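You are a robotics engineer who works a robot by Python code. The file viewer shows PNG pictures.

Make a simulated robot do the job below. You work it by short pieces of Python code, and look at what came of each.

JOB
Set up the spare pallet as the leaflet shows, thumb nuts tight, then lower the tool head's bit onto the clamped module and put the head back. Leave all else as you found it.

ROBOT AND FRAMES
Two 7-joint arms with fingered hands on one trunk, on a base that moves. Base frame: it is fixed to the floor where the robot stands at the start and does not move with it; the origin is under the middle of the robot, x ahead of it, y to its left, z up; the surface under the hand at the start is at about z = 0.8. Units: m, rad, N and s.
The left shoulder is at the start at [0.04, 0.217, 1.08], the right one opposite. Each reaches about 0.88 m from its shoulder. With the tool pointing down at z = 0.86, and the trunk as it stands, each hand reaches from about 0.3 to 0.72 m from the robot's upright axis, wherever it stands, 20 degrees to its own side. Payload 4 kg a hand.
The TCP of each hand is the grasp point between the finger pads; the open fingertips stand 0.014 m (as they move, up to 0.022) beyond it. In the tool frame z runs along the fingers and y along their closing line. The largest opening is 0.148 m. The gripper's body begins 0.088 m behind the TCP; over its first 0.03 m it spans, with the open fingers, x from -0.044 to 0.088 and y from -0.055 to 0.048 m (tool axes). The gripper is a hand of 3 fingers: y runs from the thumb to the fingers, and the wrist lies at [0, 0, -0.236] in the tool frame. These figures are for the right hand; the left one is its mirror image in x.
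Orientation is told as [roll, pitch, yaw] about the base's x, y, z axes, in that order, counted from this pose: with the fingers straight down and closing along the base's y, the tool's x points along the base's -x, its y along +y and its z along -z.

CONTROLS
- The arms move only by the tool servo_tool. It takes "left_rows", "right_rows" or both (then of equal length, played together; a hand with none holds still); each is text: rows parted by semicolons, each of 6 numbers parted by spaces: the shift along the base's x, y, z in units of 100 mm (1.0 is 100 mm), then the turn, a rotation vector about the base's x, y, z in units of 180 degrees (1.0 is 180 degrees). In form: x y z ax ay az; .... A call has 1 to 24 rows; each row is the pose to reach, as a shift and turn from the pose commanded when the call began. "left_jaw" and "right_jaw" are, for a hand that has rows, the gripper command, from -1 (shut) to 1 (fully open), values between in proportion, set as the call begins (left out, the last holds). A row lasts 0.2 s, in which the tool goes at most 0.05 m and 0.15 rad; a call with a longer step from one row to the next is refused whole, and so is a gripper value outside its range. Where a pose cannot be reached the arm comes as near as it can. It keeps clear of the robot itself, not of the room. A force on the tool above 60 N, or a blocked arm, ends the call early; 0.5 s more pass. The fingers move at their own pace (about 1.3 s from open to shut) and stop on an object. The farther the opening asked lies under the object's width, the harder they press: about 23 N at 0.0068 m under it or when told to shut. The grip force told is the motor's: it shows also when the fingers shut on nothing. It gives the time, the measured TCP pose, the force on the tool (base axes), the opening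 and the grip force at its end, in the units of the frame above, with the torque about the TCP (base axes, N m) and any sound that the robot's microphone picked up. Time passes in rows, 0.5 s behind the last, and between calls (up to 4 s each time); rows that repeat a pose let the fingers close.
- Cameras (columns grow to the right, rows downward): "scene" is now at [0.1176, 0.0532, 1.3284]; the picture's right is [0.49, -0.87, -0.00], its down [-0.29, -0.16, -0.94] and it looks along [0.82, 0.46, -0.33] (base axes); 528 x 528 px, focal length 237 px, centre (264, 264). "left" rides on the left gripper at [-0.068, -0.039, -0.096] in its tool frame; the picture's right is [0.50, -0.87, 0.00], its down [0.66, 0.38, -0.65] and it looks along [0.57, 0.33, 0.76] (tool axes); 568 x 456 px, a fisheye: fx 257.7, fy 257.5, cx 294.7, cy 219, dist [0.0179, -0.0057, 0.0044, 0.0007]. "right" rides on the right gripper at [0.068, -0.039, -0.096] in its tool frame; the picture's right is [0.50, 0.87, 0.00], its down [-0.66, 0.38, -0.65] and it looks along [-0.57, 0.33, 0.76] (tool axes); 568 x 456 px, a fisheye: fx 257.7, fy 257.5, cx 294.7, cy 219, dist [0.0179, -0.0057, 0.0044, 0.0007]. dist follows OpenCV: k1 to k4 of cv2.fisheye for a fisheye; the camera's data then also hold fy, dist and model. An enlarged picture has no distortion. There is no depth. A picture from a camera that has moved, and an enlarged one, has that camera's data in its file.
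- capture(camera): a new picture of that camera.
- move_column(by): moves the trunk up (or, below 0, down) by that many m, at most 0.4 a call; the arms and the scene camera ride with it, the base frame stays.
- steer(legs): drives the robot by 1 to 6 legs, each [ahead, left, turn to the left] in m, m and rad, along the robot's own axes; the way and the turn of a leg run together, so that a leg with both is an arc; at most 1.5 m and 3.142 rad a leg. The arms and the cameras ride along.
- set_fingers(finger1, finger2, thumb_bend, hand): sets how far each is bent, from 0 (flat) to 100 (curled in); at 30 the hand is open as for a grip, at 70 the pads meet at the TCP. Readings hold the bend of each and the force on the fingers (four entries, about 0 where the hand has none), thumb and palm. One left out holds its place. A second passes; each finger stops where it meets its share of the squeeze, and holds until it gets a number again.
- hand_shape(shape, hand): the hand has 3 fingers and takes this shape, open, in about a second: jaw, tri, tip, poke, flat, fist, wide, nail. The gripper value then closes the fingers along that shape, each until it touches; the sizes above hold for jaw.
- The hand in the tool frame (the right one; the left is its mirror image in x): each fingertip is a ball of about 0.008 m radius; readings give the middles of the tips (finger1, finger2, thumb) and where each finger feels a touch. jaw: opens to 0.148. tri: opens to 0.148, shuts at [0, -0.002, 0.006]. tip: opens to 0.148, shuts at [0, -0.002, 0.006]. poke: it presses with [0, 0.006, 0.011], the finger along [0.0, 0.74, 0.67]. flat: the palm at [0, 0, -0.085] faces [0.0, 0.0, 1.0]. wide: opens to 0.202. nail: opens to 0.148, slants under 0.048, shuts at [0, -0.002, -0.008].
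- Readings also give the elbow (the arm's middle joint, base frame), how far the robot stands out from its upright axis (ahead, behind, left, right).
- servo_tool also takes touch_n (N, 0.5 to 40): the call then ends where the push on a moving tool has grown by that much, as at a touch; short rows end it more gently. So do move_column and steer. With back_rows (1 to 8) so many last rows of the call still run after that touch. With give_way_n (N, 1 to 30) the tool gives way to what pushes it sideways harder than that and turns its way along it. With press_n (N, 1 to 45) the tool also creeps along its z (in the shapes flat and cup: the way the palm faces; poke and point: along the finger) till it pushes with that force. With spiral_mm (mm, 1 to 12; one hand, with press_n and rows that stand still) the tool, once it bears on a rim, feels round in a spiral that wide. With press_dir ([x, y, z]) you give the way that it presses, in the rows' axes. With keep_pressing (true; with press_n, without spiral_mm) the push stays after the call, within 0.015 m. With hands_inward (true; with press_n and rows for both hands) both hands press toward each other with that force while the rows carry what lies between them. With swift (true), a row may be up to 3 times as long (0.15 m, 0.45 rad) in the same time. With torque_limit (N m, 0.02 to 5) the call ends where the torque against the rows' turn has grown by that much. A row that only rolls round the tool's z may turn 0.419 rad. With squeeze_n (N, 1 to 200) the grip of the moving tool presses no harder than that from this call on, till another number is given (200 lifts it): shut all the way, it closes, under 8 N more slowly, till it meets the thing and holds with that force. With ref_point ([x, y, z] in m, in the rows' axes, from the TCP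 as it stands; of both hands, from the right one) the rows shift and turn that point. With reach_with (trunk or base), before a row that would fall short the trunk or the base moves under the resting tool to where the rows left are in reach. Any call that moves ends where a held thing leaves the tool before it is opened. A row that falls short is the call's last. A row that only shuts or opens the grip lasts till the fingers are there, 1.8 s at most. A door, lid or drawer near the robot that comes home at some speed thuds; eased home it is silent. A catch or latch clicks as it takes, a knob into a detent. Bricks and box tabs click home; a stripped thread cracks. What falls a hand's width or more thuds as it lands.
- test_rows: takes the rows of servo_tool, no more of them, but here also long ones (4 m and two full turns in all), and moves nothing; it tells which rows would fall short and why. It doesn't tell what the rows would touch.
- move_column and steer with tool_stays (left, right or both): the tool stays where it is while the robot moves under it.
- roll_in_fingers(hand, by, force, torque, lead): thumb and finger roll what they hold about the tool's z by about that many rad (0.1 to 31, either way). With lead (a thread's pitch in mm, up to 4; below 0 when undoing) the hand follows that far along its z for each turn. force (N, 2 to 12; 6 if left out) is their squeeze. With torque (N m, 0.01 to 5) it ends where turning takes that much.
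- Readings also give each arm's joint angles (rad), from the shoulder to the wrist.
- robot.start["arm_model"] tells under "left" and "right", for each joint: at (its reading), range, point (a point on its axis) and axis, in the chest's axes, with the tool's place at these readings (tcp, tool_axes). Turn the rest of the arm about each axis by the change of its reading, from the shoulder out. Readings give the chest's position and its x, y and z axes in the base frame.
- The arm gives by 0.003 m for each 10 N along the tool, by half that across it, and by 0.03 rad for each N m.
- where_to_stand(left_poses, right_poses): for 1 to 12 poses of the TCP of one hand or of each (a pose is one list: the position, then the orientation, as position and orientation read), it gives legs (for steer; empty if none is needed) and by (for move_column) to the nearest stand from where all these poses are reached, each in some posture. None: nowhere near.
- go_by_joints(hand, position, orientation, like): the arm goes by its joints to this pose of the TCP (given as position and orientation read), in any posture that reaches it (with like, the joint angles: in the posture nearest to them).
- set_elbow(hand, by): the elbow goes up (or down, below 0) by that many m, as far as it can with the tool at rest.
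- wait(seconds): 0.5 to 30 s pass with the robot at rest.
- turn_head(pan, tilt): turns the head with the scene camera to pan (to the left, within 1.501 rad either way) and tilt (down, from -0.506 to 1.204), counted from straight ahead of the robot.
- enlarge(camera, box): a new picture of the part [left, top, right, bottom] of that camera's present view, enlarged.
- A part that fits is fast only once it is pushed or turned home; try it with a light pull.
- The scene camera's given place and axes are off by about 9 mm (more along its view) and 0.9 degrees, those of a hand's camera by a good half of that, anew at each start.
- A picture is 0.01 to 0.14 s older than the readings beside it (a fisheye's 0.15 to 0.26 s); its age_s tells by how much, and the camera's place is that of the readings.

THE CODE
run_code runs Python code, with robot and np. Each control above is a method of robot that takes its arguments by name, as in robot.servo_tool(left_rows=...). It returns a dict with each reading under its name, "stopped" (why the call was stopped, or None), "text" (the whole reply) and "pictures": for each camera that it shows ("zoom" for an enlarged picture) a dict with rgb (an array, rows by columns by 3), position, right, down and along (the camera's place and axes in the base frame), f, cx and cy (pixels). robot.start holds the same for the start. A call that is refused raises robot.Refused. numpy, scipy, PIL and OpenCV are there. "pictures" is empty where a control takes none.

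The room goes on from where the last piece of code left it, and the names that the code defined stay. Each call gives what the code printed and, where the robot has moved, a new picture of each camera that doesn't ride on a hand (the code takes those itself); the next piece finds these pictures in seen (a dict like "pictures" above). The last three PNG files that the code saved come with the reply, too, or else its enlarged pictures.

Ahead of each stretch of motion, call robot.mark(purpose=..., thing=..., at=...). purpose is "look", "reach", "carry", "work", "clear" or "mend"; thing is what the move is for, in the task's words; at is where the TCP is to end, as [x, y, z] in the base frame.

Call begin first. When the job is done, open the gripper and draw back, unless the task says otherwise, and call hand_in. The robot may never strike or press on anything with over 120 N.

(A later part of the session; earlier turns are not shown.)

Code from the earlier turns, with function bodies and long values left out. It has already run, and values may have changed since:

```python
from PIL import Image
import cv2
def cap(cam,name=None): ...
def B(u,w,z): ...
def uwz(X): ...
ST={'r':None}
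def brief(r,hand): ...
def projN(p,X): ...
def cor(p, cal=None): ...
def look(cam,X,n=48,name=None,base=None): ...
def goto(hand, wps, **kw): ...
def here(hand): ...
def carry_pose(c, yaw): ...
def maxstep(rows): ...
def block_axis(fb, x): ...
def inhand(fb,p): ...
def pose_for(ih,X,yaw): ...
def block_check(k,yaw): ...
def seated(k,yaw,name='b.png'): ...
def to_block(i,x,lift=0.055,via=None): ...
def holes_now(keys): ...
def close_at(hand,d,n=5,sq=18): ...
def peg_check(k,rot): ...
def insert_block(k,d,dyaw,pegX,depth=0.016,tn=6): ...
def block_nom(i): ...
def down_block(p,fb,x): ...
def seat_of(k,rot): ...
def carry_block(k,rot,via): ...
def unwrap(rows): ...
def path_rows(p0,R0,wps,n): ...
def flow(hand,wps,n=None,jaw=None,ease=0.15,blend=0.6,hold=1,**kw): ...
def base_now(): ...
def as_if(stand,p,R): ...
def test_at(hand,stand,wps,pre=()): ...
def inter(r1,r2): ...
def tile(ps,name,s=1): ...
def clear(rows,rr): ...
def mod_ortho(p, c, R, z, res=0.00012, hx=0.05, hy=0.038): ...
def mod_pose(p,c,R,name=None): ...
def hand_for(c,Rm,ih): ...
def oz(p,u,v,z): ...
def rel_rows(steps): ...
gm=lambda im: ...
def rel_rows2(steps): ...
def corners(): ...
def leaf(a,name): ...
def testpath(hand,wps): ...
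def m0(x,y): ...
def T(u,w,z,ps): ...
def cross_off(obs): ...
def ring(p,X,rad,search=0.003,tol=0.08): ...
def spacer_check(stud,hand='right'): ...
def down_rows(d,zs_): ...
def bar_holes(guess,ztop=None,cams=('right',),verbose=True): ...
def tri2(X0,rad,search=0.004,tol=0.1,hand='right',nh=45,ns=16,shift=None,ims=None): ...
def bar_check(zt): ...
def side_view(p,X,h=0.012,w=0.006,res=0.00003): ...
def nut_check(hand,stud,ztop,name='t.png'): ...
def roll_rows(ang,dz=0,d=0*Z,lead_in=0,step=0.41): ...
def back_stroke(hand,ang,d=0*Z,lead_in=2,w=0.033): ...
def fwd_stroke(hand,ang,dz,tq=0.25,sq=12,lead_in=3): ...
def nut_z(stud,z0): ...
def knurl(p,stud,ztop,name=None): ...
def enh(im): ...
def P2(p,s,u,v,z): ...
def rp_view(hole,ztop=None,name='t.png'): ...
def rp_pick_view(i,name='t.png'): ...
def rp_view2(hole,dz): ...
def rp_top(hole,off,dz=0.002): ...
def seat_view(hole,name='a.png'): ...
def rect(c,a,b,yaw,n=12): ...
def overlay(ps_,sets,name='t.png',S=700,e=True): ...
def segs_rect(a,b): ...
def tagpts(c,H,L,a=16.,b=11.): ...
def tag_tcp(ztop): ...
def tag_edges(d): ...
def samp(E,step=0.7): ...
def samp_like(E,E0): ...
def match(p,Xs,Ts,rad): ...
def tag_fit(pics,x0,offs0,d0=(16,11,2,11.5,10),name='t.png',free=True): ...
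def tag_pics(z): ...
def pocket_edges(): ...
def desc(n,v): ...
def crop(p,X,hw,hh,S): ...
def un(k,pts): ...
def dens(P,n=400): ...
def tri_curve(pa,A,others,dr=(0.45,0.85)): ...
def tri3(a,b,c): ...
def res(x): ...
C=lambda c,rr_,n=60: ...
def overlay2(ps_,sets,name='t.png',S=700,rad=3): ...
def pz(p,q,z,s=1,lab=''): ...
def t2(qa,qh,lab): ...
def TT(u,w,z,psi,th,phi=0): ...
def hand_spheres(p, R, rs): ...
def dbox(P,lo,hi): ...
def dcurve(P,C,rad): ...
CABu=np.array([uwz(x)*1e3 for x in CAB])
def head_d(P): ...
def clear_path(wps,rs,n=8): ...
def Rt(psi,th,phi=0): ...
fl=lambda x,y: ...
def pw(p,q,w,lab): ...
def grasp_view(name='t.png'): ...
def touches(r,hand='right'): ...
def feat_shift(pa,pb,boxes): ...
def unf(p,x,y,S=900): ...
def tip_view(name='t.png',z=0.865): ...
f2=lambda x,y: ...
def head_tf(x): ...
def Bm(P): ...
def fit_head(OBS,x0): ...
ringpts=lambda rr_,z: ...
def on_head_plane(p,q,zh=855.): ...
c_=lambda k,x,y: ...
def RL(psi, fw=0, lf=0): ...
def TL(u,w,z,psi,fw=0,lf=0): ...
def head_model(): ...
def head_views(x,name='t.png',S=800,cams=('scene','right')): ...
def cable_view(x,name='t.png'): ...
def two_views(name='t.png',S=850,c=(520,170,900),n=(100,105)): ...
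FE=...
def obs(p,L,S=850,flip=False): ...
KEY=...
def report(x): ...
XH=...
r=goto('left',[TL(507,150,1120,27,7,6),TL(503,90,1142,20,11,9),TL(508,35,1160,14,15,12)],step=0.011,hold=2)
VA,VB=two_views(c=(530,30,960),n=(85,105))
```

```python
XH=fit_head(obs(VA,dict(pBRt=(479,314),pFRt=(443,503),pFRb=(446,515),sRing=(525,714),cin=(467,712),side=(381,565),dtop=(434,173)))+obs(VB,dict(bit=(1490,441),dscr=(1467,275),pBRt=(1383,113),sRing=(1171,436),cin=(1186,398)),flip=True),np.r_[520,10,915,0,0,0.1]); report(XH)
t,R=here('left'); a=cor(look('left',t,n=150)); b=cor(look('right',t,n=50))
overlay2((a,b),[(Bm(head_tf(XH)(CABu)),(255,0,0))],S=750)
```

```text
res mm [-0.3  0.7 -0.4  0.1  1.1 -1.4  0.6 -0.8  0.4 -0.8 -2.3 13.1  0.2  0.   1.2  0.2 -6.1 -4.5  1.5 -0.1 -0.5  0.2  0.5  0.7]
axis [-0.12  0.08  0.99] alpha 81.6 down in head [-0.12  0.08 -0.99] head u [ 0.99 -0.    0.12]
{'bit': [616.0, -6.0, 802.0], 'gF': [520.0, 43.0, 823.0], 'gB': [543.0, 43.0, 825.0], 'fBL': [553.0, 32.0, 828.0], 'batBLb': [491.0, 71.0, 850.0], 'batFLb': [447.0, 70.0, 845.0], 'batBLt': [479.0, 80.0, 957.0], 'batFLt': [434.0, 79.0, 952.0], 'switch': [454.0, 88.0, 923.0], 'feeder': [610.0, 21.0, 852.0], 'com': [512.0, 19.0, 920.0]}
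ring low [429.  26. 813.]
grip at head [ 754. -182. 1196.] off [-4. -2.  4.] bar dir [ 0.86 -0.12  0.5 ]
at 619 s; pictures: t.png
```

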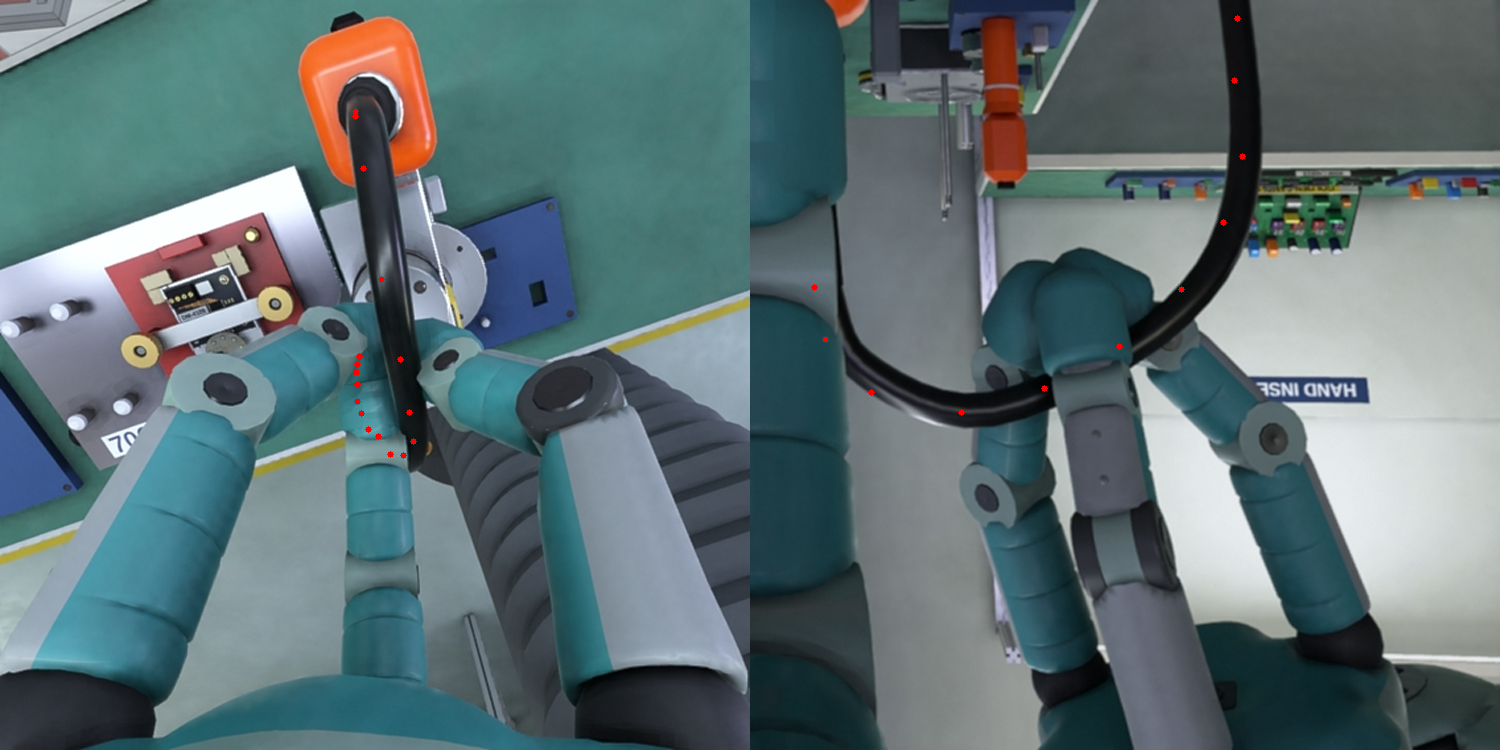

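```python
import inspect
report(XH)
o=head_views(XH,name='t.png')
s=cap('scene'); l=cap('left'); r_=cap('right')
Image.fromarray(np.hstack([cv2.resize(s['rgb'],(800,800)),cv2.resize(l['rgb'],(996,800))])).save('t2.png')
r=ST['r']; brief(r,'left'); brief(r,'right')
print(r['text'])
```

```text
axis [-0.12  0.08  0.99] alpha 81.6 down in head [-0.12  0.08 -0.99] head u [ 0.99 -0.    0.12]
{'bit': [616.0, -6.0, 802.0], 'gF': [520.0, 43.0, 823.0], 'gB': [543.0, 43.0, 825.0], 'fBL': [553.0, 32.0, 828.0], 'batBLb': [491.0, 71.0, 850.0], 'batFLb': [447.0, 70.0, 845.0], 'batBLt': [479.0, 80.0, 957.0], 'batFLt': [434.0, 79.0, 952.0], 'switch': [454.0, 88.0, 923.0], 'feeder': [610.0, 21.0, 852.0], 'com': [512.0, 19.0, 920.0]}
ring low [429.  26. 813.]
grip at head [ 754. -182. 1196.] off [-4. -2.  4.] bar dir [ 0.86 -0.12  0.5 ]
t 618.5 stop: None | left uwz [0.5094 0.037  1.1623] rpy [-0.271, -0.193, 0.053] F [-2.1, 1.4, -3.4] M [0.02, -0.02, -0.07] w 0.0 g 22.4 ff [0.0, 1.7, 0.0, 0.0, 0.0, 0.0]
    ["left joints allow a turn about the tool's z of: [2.618, -4.189]"]
t 618.5 stop: None | right uwz [ 0.5645 -0.2586  1.1287] rpy [0.303, -0.49, 0.625] F [-0.2, -0.5, 0.5] M [0.04, 0.0, -0.01] w 0.0392 g 0.1 ff [0.0, 0.0, 0.0, 0.0, 0.0, 0.1]
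    ["left joints allow a turn about the tool's z of: [2.618, -4.189]"]
clock: 618.5
left_position: [0.505, -0.0761, 1.1623]
left_orientation: [-0.271, -0.193, 0.053]
left_force: [-2.1, 1.4, -3.4]
left_mean force: [-1.7, 1.08, -3.87]
left_moment: [0.02, -0.02, -0.07]
left_gripper_width: 0.0
left_grip_force: 22.4
left_shape: tip
left_bend: [71.0, 72.0, 70.0]
left_finger forces: [0.0, 1.7, 0.0, 0.0, 0.0, 0.0]
left_fingertips: [[-0.0085, -0.0006, 0.0058], [-0.0026, 0.0072, 0.005], [-0.0003, -0.0073, 0.0048]]
left_touch: [-, [0.0148, 0.0084, -0.0061], -]
left_joint angles: [1.792, 0.866, -1.452, 2.22, -2.033, 1.747, -0.485]
left_elbow: [0.43, 0.2599, 1.3429]
right_position: [0.4937, -0.3765, 1.1287]
right_orientation: [0.303, -0.49, 0.625]
right_force: [-0.2, -0.5, 0.5]
right_mean force: [-0.24, 0.07, -0.16]
right_moment: [0.04, 0.0, -0.01]
right_gripper_width: 0.0392
right_grip_force: 0.1
right_shape: fingers
right_bend: [60.0, 55.0, 56.0]
right_finger forces: [0.0, 0.0, 0.0, 0.0, 0.0, 0.1]
right_fingertips: [[0.0218, 0.0165, 0.0067], [-0.0296, 0.0152, 0.0088], [0.0004, -0.0325, 0.0061]]
right_joint angles: [1.595, 0.871, -1.44, 1.89, -1.681, 1.4, 1.246]
right_elbow: [0.2313, -0.6725, 1.2907]
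left joints allow a turn about the tool's z of: [2.618, -4.189]
trunk travel left (down, up): [-0.448, 0.058]
robot x, y, heading: [0.0437, -0.138, -0.216]
stands out: [0.551, 0.276, 0.542, 0.547]
chest position: [0.0492, -0.1424, 1.2799]
chest axes: [[0.9766, -0.2148, -0.0042], [0.2148, 0.9767, 0.0], [0.0041, -0.0009, 1.0]]
head pan, tilt: [0.051, 0.702]
at 619 s; pictures: t.png, t2.png
```

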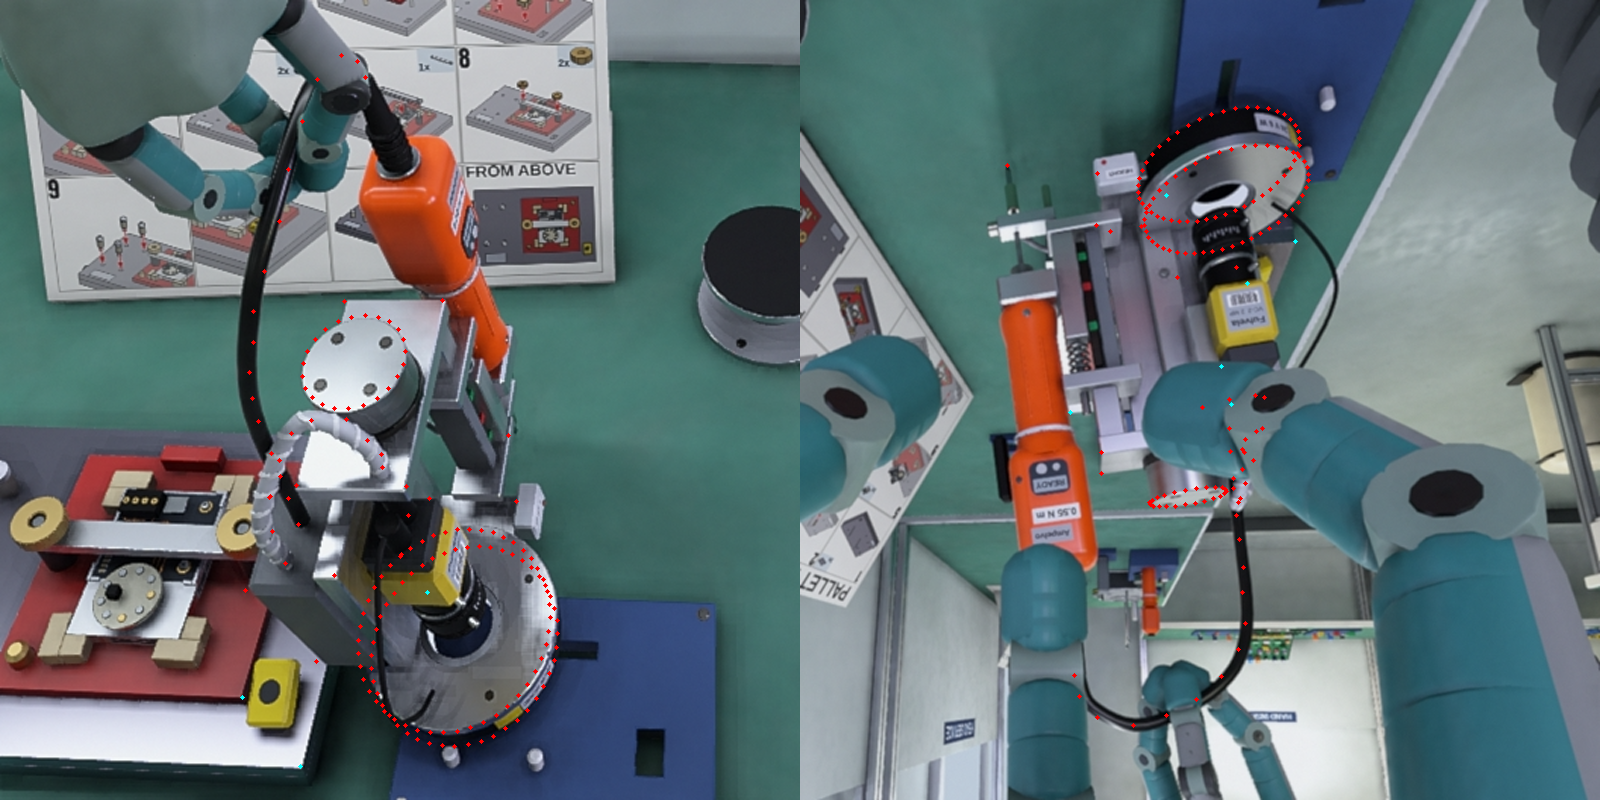

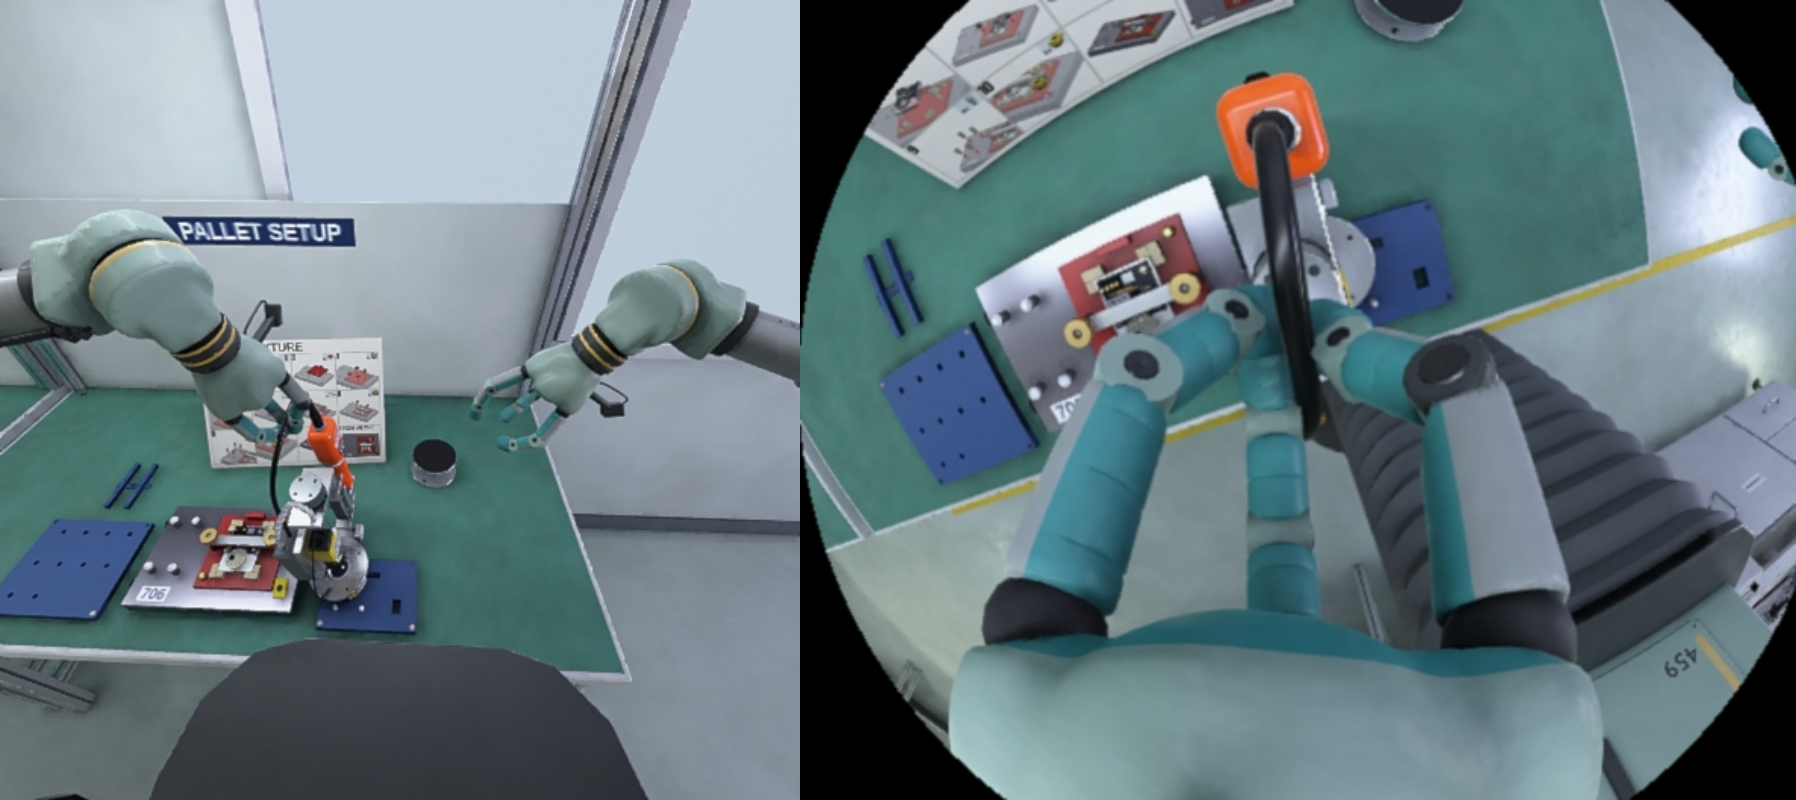

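```python
robot.mark(purpose="mend", thing="tool head", at=[float(v) for v in B(0.513,0.018,1.180)])
r=goto('left',[TL(511,26,1167,14,15,12),TL(513,18,1180,14,15,12)],step=0.003,hold=4)
print(r['left_bend'],r['left_fingertips'],r['left_touch'],r.get('left_mean force'))
VA,VB=two_views(c=(520,20,950),n=(90,120))
```

```text
t 621.4 stop: None | left uwz [0.5148 0.0172 1.177 ] rpy [-0.27, -0.195, 0.045] F [-0.6, 0.4, -19.6] M [0.03, 0.09, 0.0] w 0.0 g 22.8 ff [0.0, 0.1, 0.1, 0.1, 0.0, 0.1]
    ["left joints allow a turn about the tool's z of: [2.618, -4.014]"]
   cam-tcp [ 514.4   16.7 1176.1] [-0.2706 -0.196   0.2665] aim [ 513.   18. 1180.]
Traceback (most recent call last):
  File "code320", line 4, in <module>
    print(r['left_bend'],r['left_fingertips'],r['left_touch'],r.get('left_mean force'))
                                              ~^^^^^^^^^^^^^^
KeyError: 'left_touch'
at 621 s; pictures: scene
```

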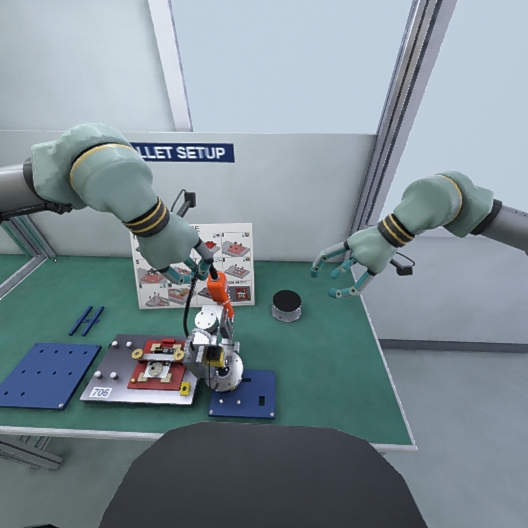

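```python
print(r['left_bend'],r['left_fingertips'],r.get('left_mean force'))
VA,VB=two_views(c=(520,20,950),n=(90,120))
l=cap('left'); Image.fromarray(cv2.resize(l['rgb'],(1136,912),interpolation=cv2.INTER_CUBIC)).save('t2.png')
o=head_views(XH+np.array([0,0,8,0.08,0,0]),name='t3.png')
```

```text
[71.0, 74.0, 70.0] [[-0.0083, -0.0028, 0.0065], [-0.0058, 0.0073, 0.0027], [0.0003, -0.0051, 0.0049]] [0.21, -0.12, -19.0]
at 621 s; pictures: t.png, t2.png, t3.png
```

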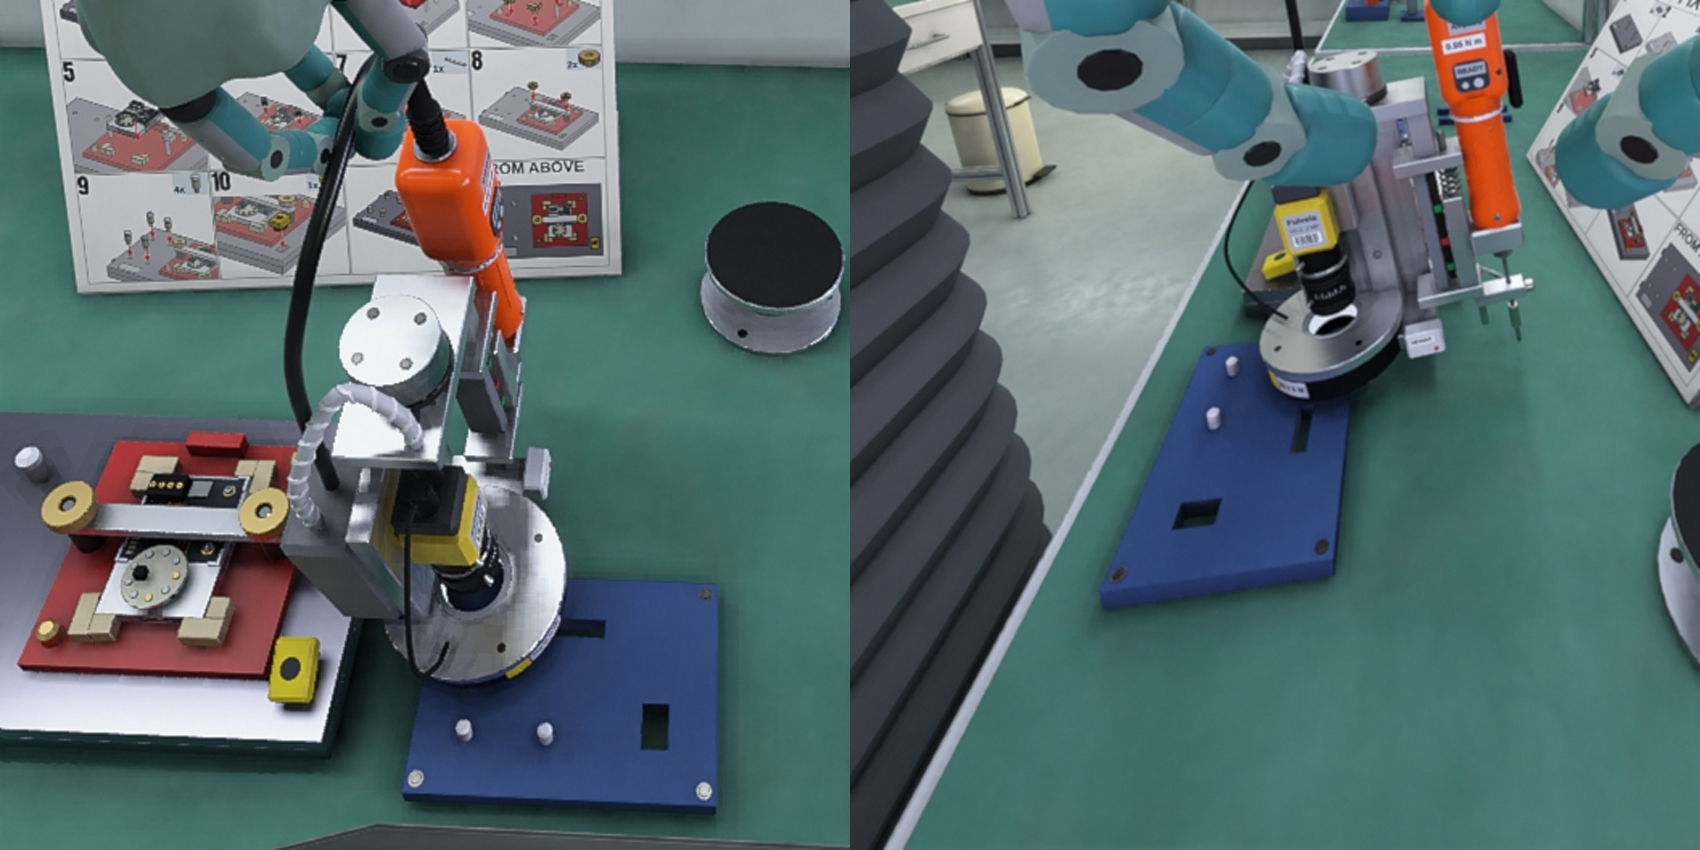

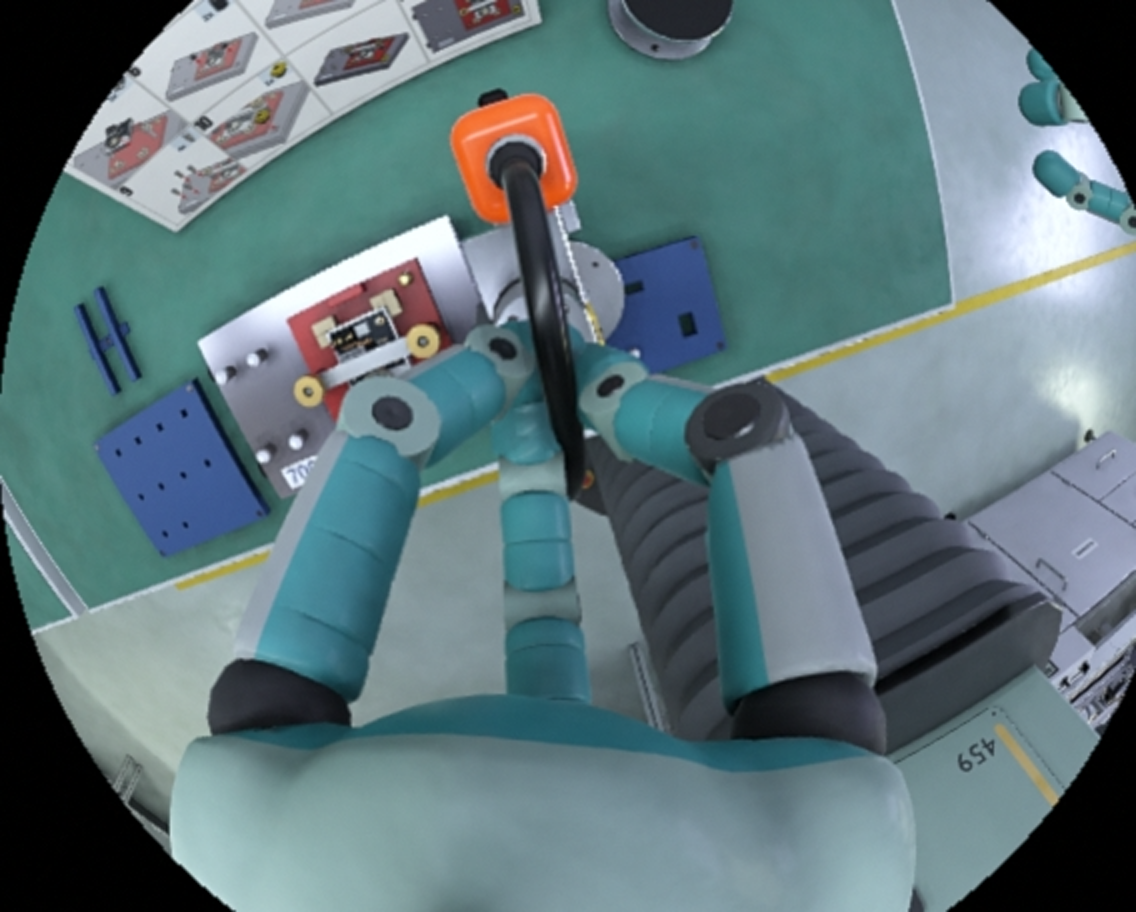

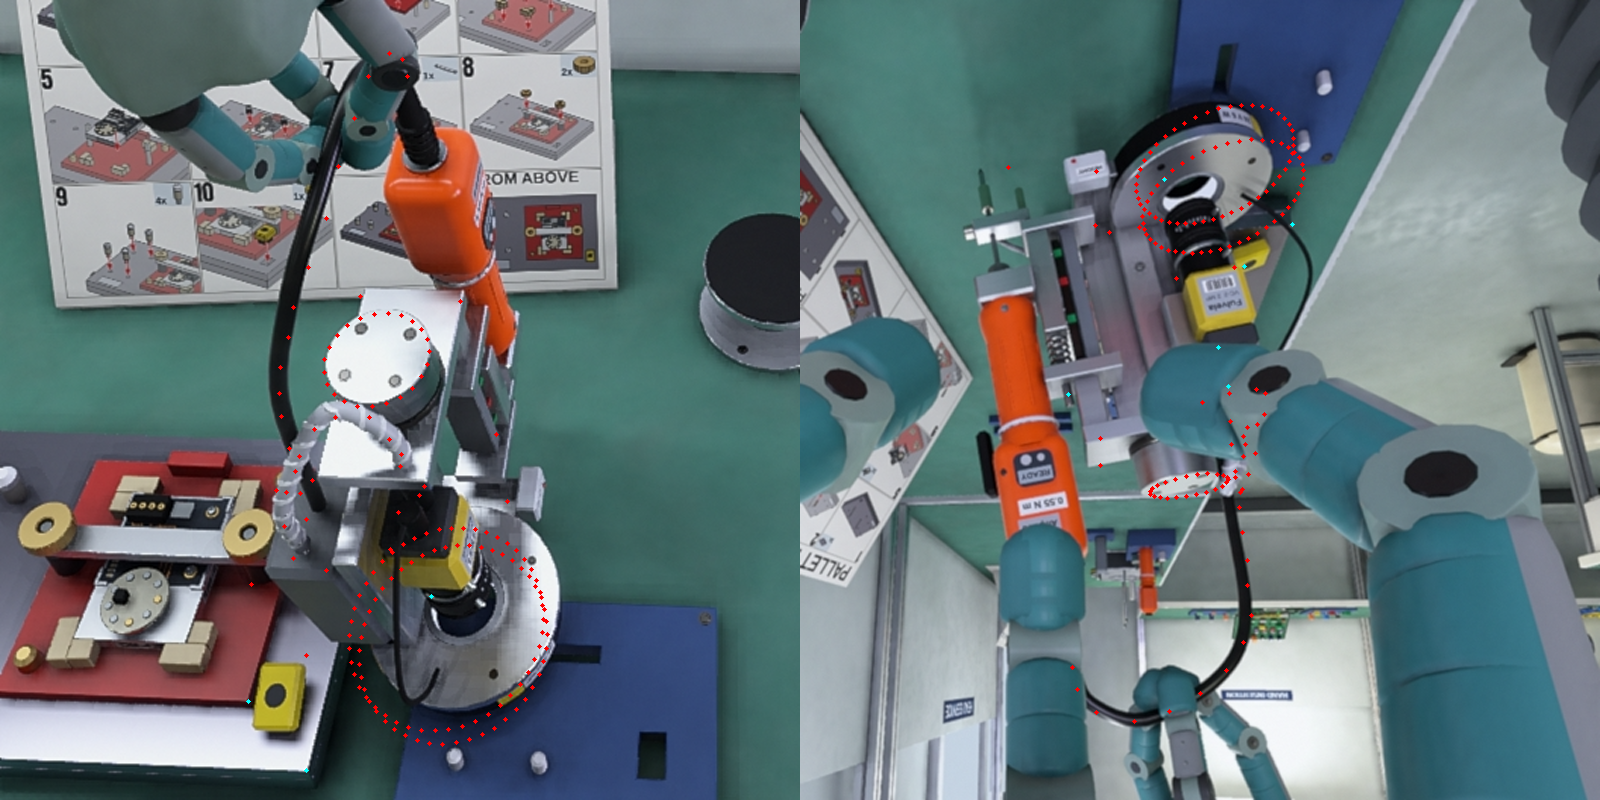

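```python
print(FE); print(KEY); print(CABu.round(0))
VA,VB=two_views(c=(520,20,950),n=(90,120))
def featview(x):
    f=head_tf(x); im=Image.open('t.png').convert('RGB'); from PIL import ImageDraw; d=ImageDraw.Draw(im)
    for k,P in FE.items():
        for p,flip in ((VA,False),(VB,True)):
            q=projN(p,Bm(f(P)))[0]; s=850/p['rgb'].shape[0]; q=(q+.5)*s
            if flip: q=np.array([1700-q[0],850-q[1]])
            d.ellipse([q[0]-3,q[1]-3,q[0]+3,q[1]+3],outline=(255,0,0)); d.text((q[0]+4,q[1]-4),k,fill=(255,255,0))
    im.save('t2.png')
featview(np.array([520,18,928,0,-0.21,0]))
```

```text
{'pBRt': (785, -202.5, 1043.3), 'pBRb': (785, -202.5, 1033.3), 'pFRt': (688.1, -203.5, 1043.3), 'pFRb': (688.2, -203.8, 1033.3), 'pFLt': (687.6, -152, 1043.3), 'sRing': (645.8, -215.4, 881.2), 'cin': (645.5, -184.6, 882.7), 'dscr': (824.7, -208.3, 938.2), 'bit': (819.7, -189.3, 819), 'side': (660.1, -170.8, 1012.7), 'dtop': (820, -191, 1114), 'batFL': (657, -120, 996), 'batFLb': (657, -120, 888)}
{'bit': (819.7, -189.3, 819), 'gF': (727, -144, 855), 'gB': (750, -144, 855), 'fBL': (761, -155, 855), 'batBLb': (702, -119, 888), 'batFLb': (657, -120, 888), 'batBLt': (702, -119, 996), 'batFLt': (657, -120, 996), 'switch': (673.6, -108, 966), 'feeder': (820, -167, 872), 'com': (731, -176, 950)}
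[[ 687. -139. 1000.]
 [ 691. -140. 1021.]
 [ 694. -141. 1038.]
 [ 696. -143. 1058.]
 [ 699. -145. 1084.]
 [ 701. -148. 1101.]
 [ 703. -153. 1120.]
 [ 708. -159. 1136.]
 [ 711. -165. 1155.]
 [ 720. -172. 1170.]
 [ 734. -179. 1184.]
 [ 751. -182. 1195.]
 [ 770. -185. 1202.]
 [ 790. -187. 1205.]
 [ 810. -190. 1198.]
 [ 819. -191. 1185.]
 [ 820. -191. 1173.]]
at 621 s; pictures: t.png, t2.png
```

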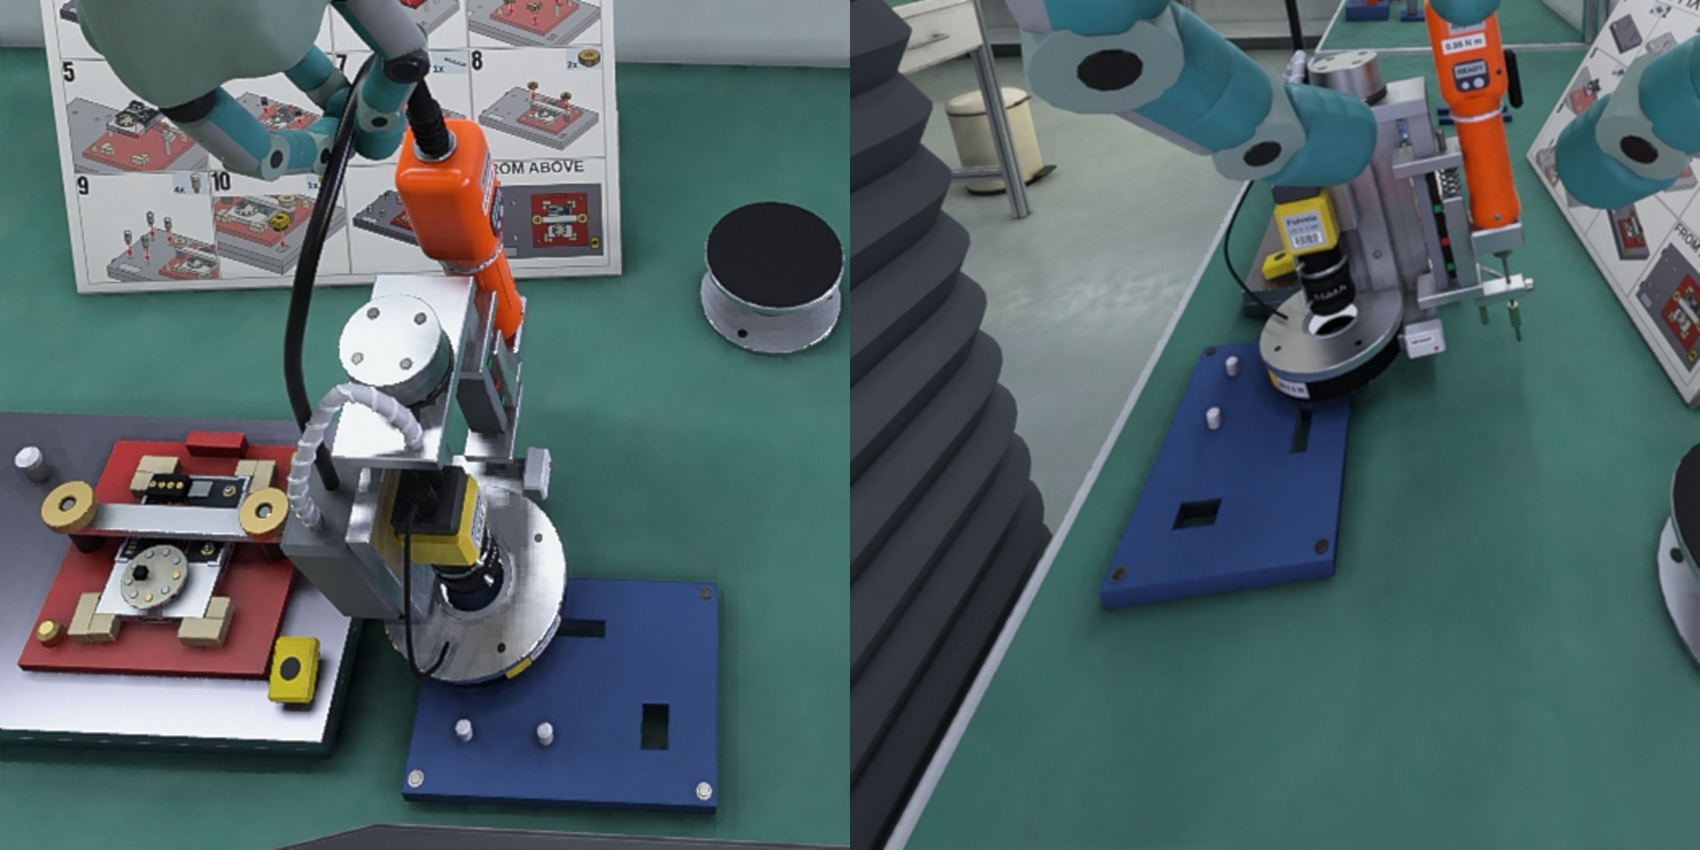

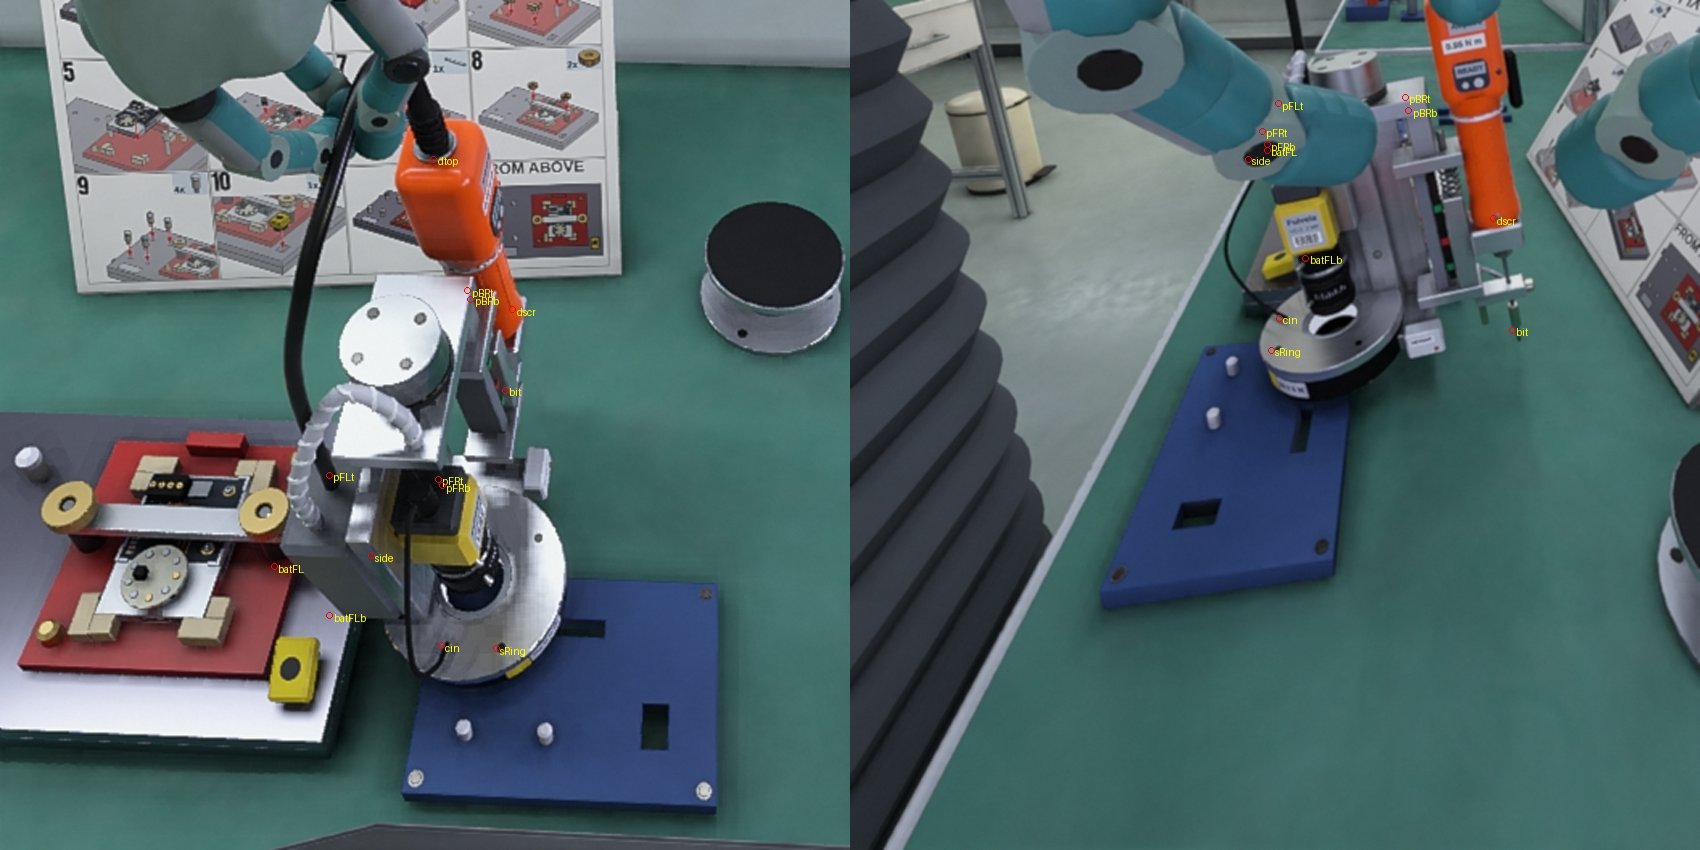

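```python
OBS=obs(VA,{'pBRt':(474,277),'pFRt':(439,461),'pFLt':(334,457),'sRing':(501,647),'cin':(446,645),'dtop':(435,148)})+obs(VB,{'pBRt':(1424,93),'sRing':(1277,349),'cin':(1286,317),'dscr':(1497,217),'bit':(1519,341)},flip=True)
XH=fit_head(OBS,np.array([520,18,928,0,-0.21,0])); print(XH); report(XH)
o=head_views(XH,name='t3.png')
r=ST['r']; print(r['text'])
```

```text
res mm [-1.   0.7 -0.5  0.2 -1.3 -0.4  0.  -5.   0.4 -6.1  1.1 -1.   4.7 -2.5  1.1 -0.   1.2 -0.7 -3.9 -4.4  0.4  2.2]
[527.1795  15.7285 927.7232  -0.0272  -0.19    -0.0249]
axis [-0.19  0.03  0.98] alpha 79.0 down in head [-0.19  0.02 -0.98] head u [ 0.98 -0.02  0.19]
{'bit': [635.0, -2.0, 816.0], 'gF': [539.0, 46.0, 832.0], 'gB': [561.0, 46.0, 837.0], 'fBL': [572.0, 34.0, 839.0], 'batBLb': [509.0, 73.0, 859.0], 'batFLb': [465.0, 73.0, 851.0], 'batBLt': [488.0, 76.0, 965.0], 'batFLt': [444.0, 76.0, 957.0], 'switch': [466.0, 87.0, 930.0], 'feeder': [626.0, 22.0, 867.0], 'com': [524.0, 17.0, 927.0]}
ring low [439.   5. 814.]
grip at head [ 767. -185. 1201.] off [-2. -2.  4.] bar dir [ 0.86 -0.15  0.48]
clock: 621.4
left_position: [0.5059, -0.0966, 1.177]
left_orientation: [-0.27, -0.195, 0.045]
left_force: [-0.6, 0.4, -19.6]
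left_mean force: [0.21, -0.12, -19.0]
left_moment: [0.03, 0.09, 0.0]
left_gripper_width: 0.0
left_grip_force: 22.8
left_shape: tip
left_bend: [71.0, 74.0, 70.0]
left_finger forces: [0.0, 0.1, 0.1, 0.1, 0.0, 0.1]
left_fingertips: [[-0.0083, -0.0028, 0.0065], [-0.0058, 0.0073, 0.0027], [0.0003, -0.0051, 0.0049]]
left_joint angles: [1.819, 0.803, -1.44, 2.189, -2.021, 1.768, -0.468]
left_elbow: [0.4407, 0.2407, 1.3521]
right_position: [0.4945, -0.3767, 1.1287]
right_orientation: [0.304, -0.49, 0.625]
right_force: [-0.6, 0.1, 0.6]
right_mean force: [-0.21, 0.11, 0.07]
right_moment: [-0.06, 0.01, 0.05]
right_gripper_width: 0.0392
right_grip_force: 0.0
right_shape: fingers
right_bend: [60.0, 55.0, 56.0]
right_finger forces: [0.0, 0.0, 0.0, 0.0, 0.0, 0.0]
right_fingertips: [[0.0218, 0.0165, 0.0067], [-0.0296, 0.0152, 0.0088], [0.0004, -0.0325, 0.0061]]
right_joint angles: [1.595, 0.874, -1.438, 1.895, -1.681, 1.4, 1.251]
right_elbow: [0.2309, -0.6702, 1.292]
left joints allow a turn about the tool's z of: [2.618, -4.014]
trunk travel left (down, up): [-0.448, 0.058]
robot x, y, heading: [0.0438, -0.138, -0.216]
stands out: [0.552, 0.276, 0.527, 0.547]
chest position: [0.0506, -0.1433, 1.2795]
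chest axes: [[0.9766, -0.2148, -0.0061], [0.2148, 0.9767, -0.0004], [0.0061, -0.0009, 1.0]]
head pan, tilt: [0.051, 0.702]
at 621 s; pictures: t3.png
```

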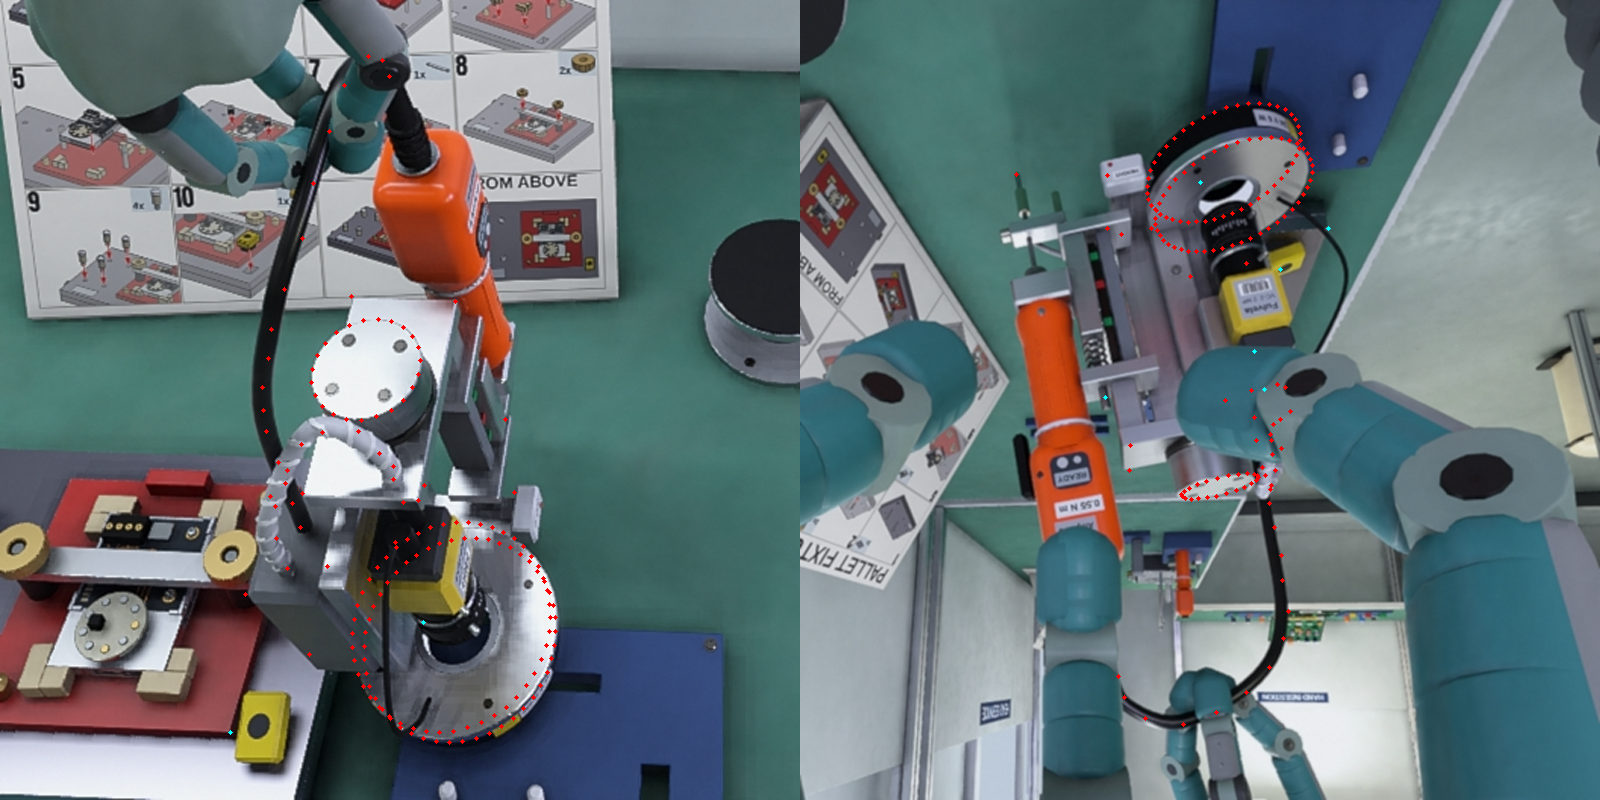

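```python
robot.mark(purpose="mend", thing="tool head", at=[float(v) for v in B(0.560,-0.050,1.250)])
wp=[TL(520,8,1195,14,15,12),TL(560,-50,1203,14,16,13)]
if testpath('left',wp):
    r=flow('left',wp,n=14,ease=0.4,hold=1)
    print(r['left_bend'],r['left_fingertips'],r.get('left_mean force'))
    VA,VB=two_views(c=(580,-50,980),n=(90,120))
```

```text
every row is in reach
t 625.4 stop: None | left uwz [ 0.5583 -0.0461  1.2072] rpy [-0.284, -0.21, 0.057] F [0.2, 0.4, -18.4] M [0.08, 0.07, 0.0] w 0.0 g 22.4 ff [0.1, 0.1, 0.0, 0.1, 26.0, 0.1]
    ["left joints allow a turn about the tool's z of: [2.618, -4.014]"]
   rows 14 cam-tcp [ 558.5  -46.5 1206.2] aim [ 560.  -50. 1203.]
[71.0, 74.0, 70.0] [[-0.0083, -0.0028, 0.0065], [-0.007, 0.0077, 0.0035], [0.0003, -0.0051, 0.0049]] None
at 625 s; pictures: scene, t.png
```

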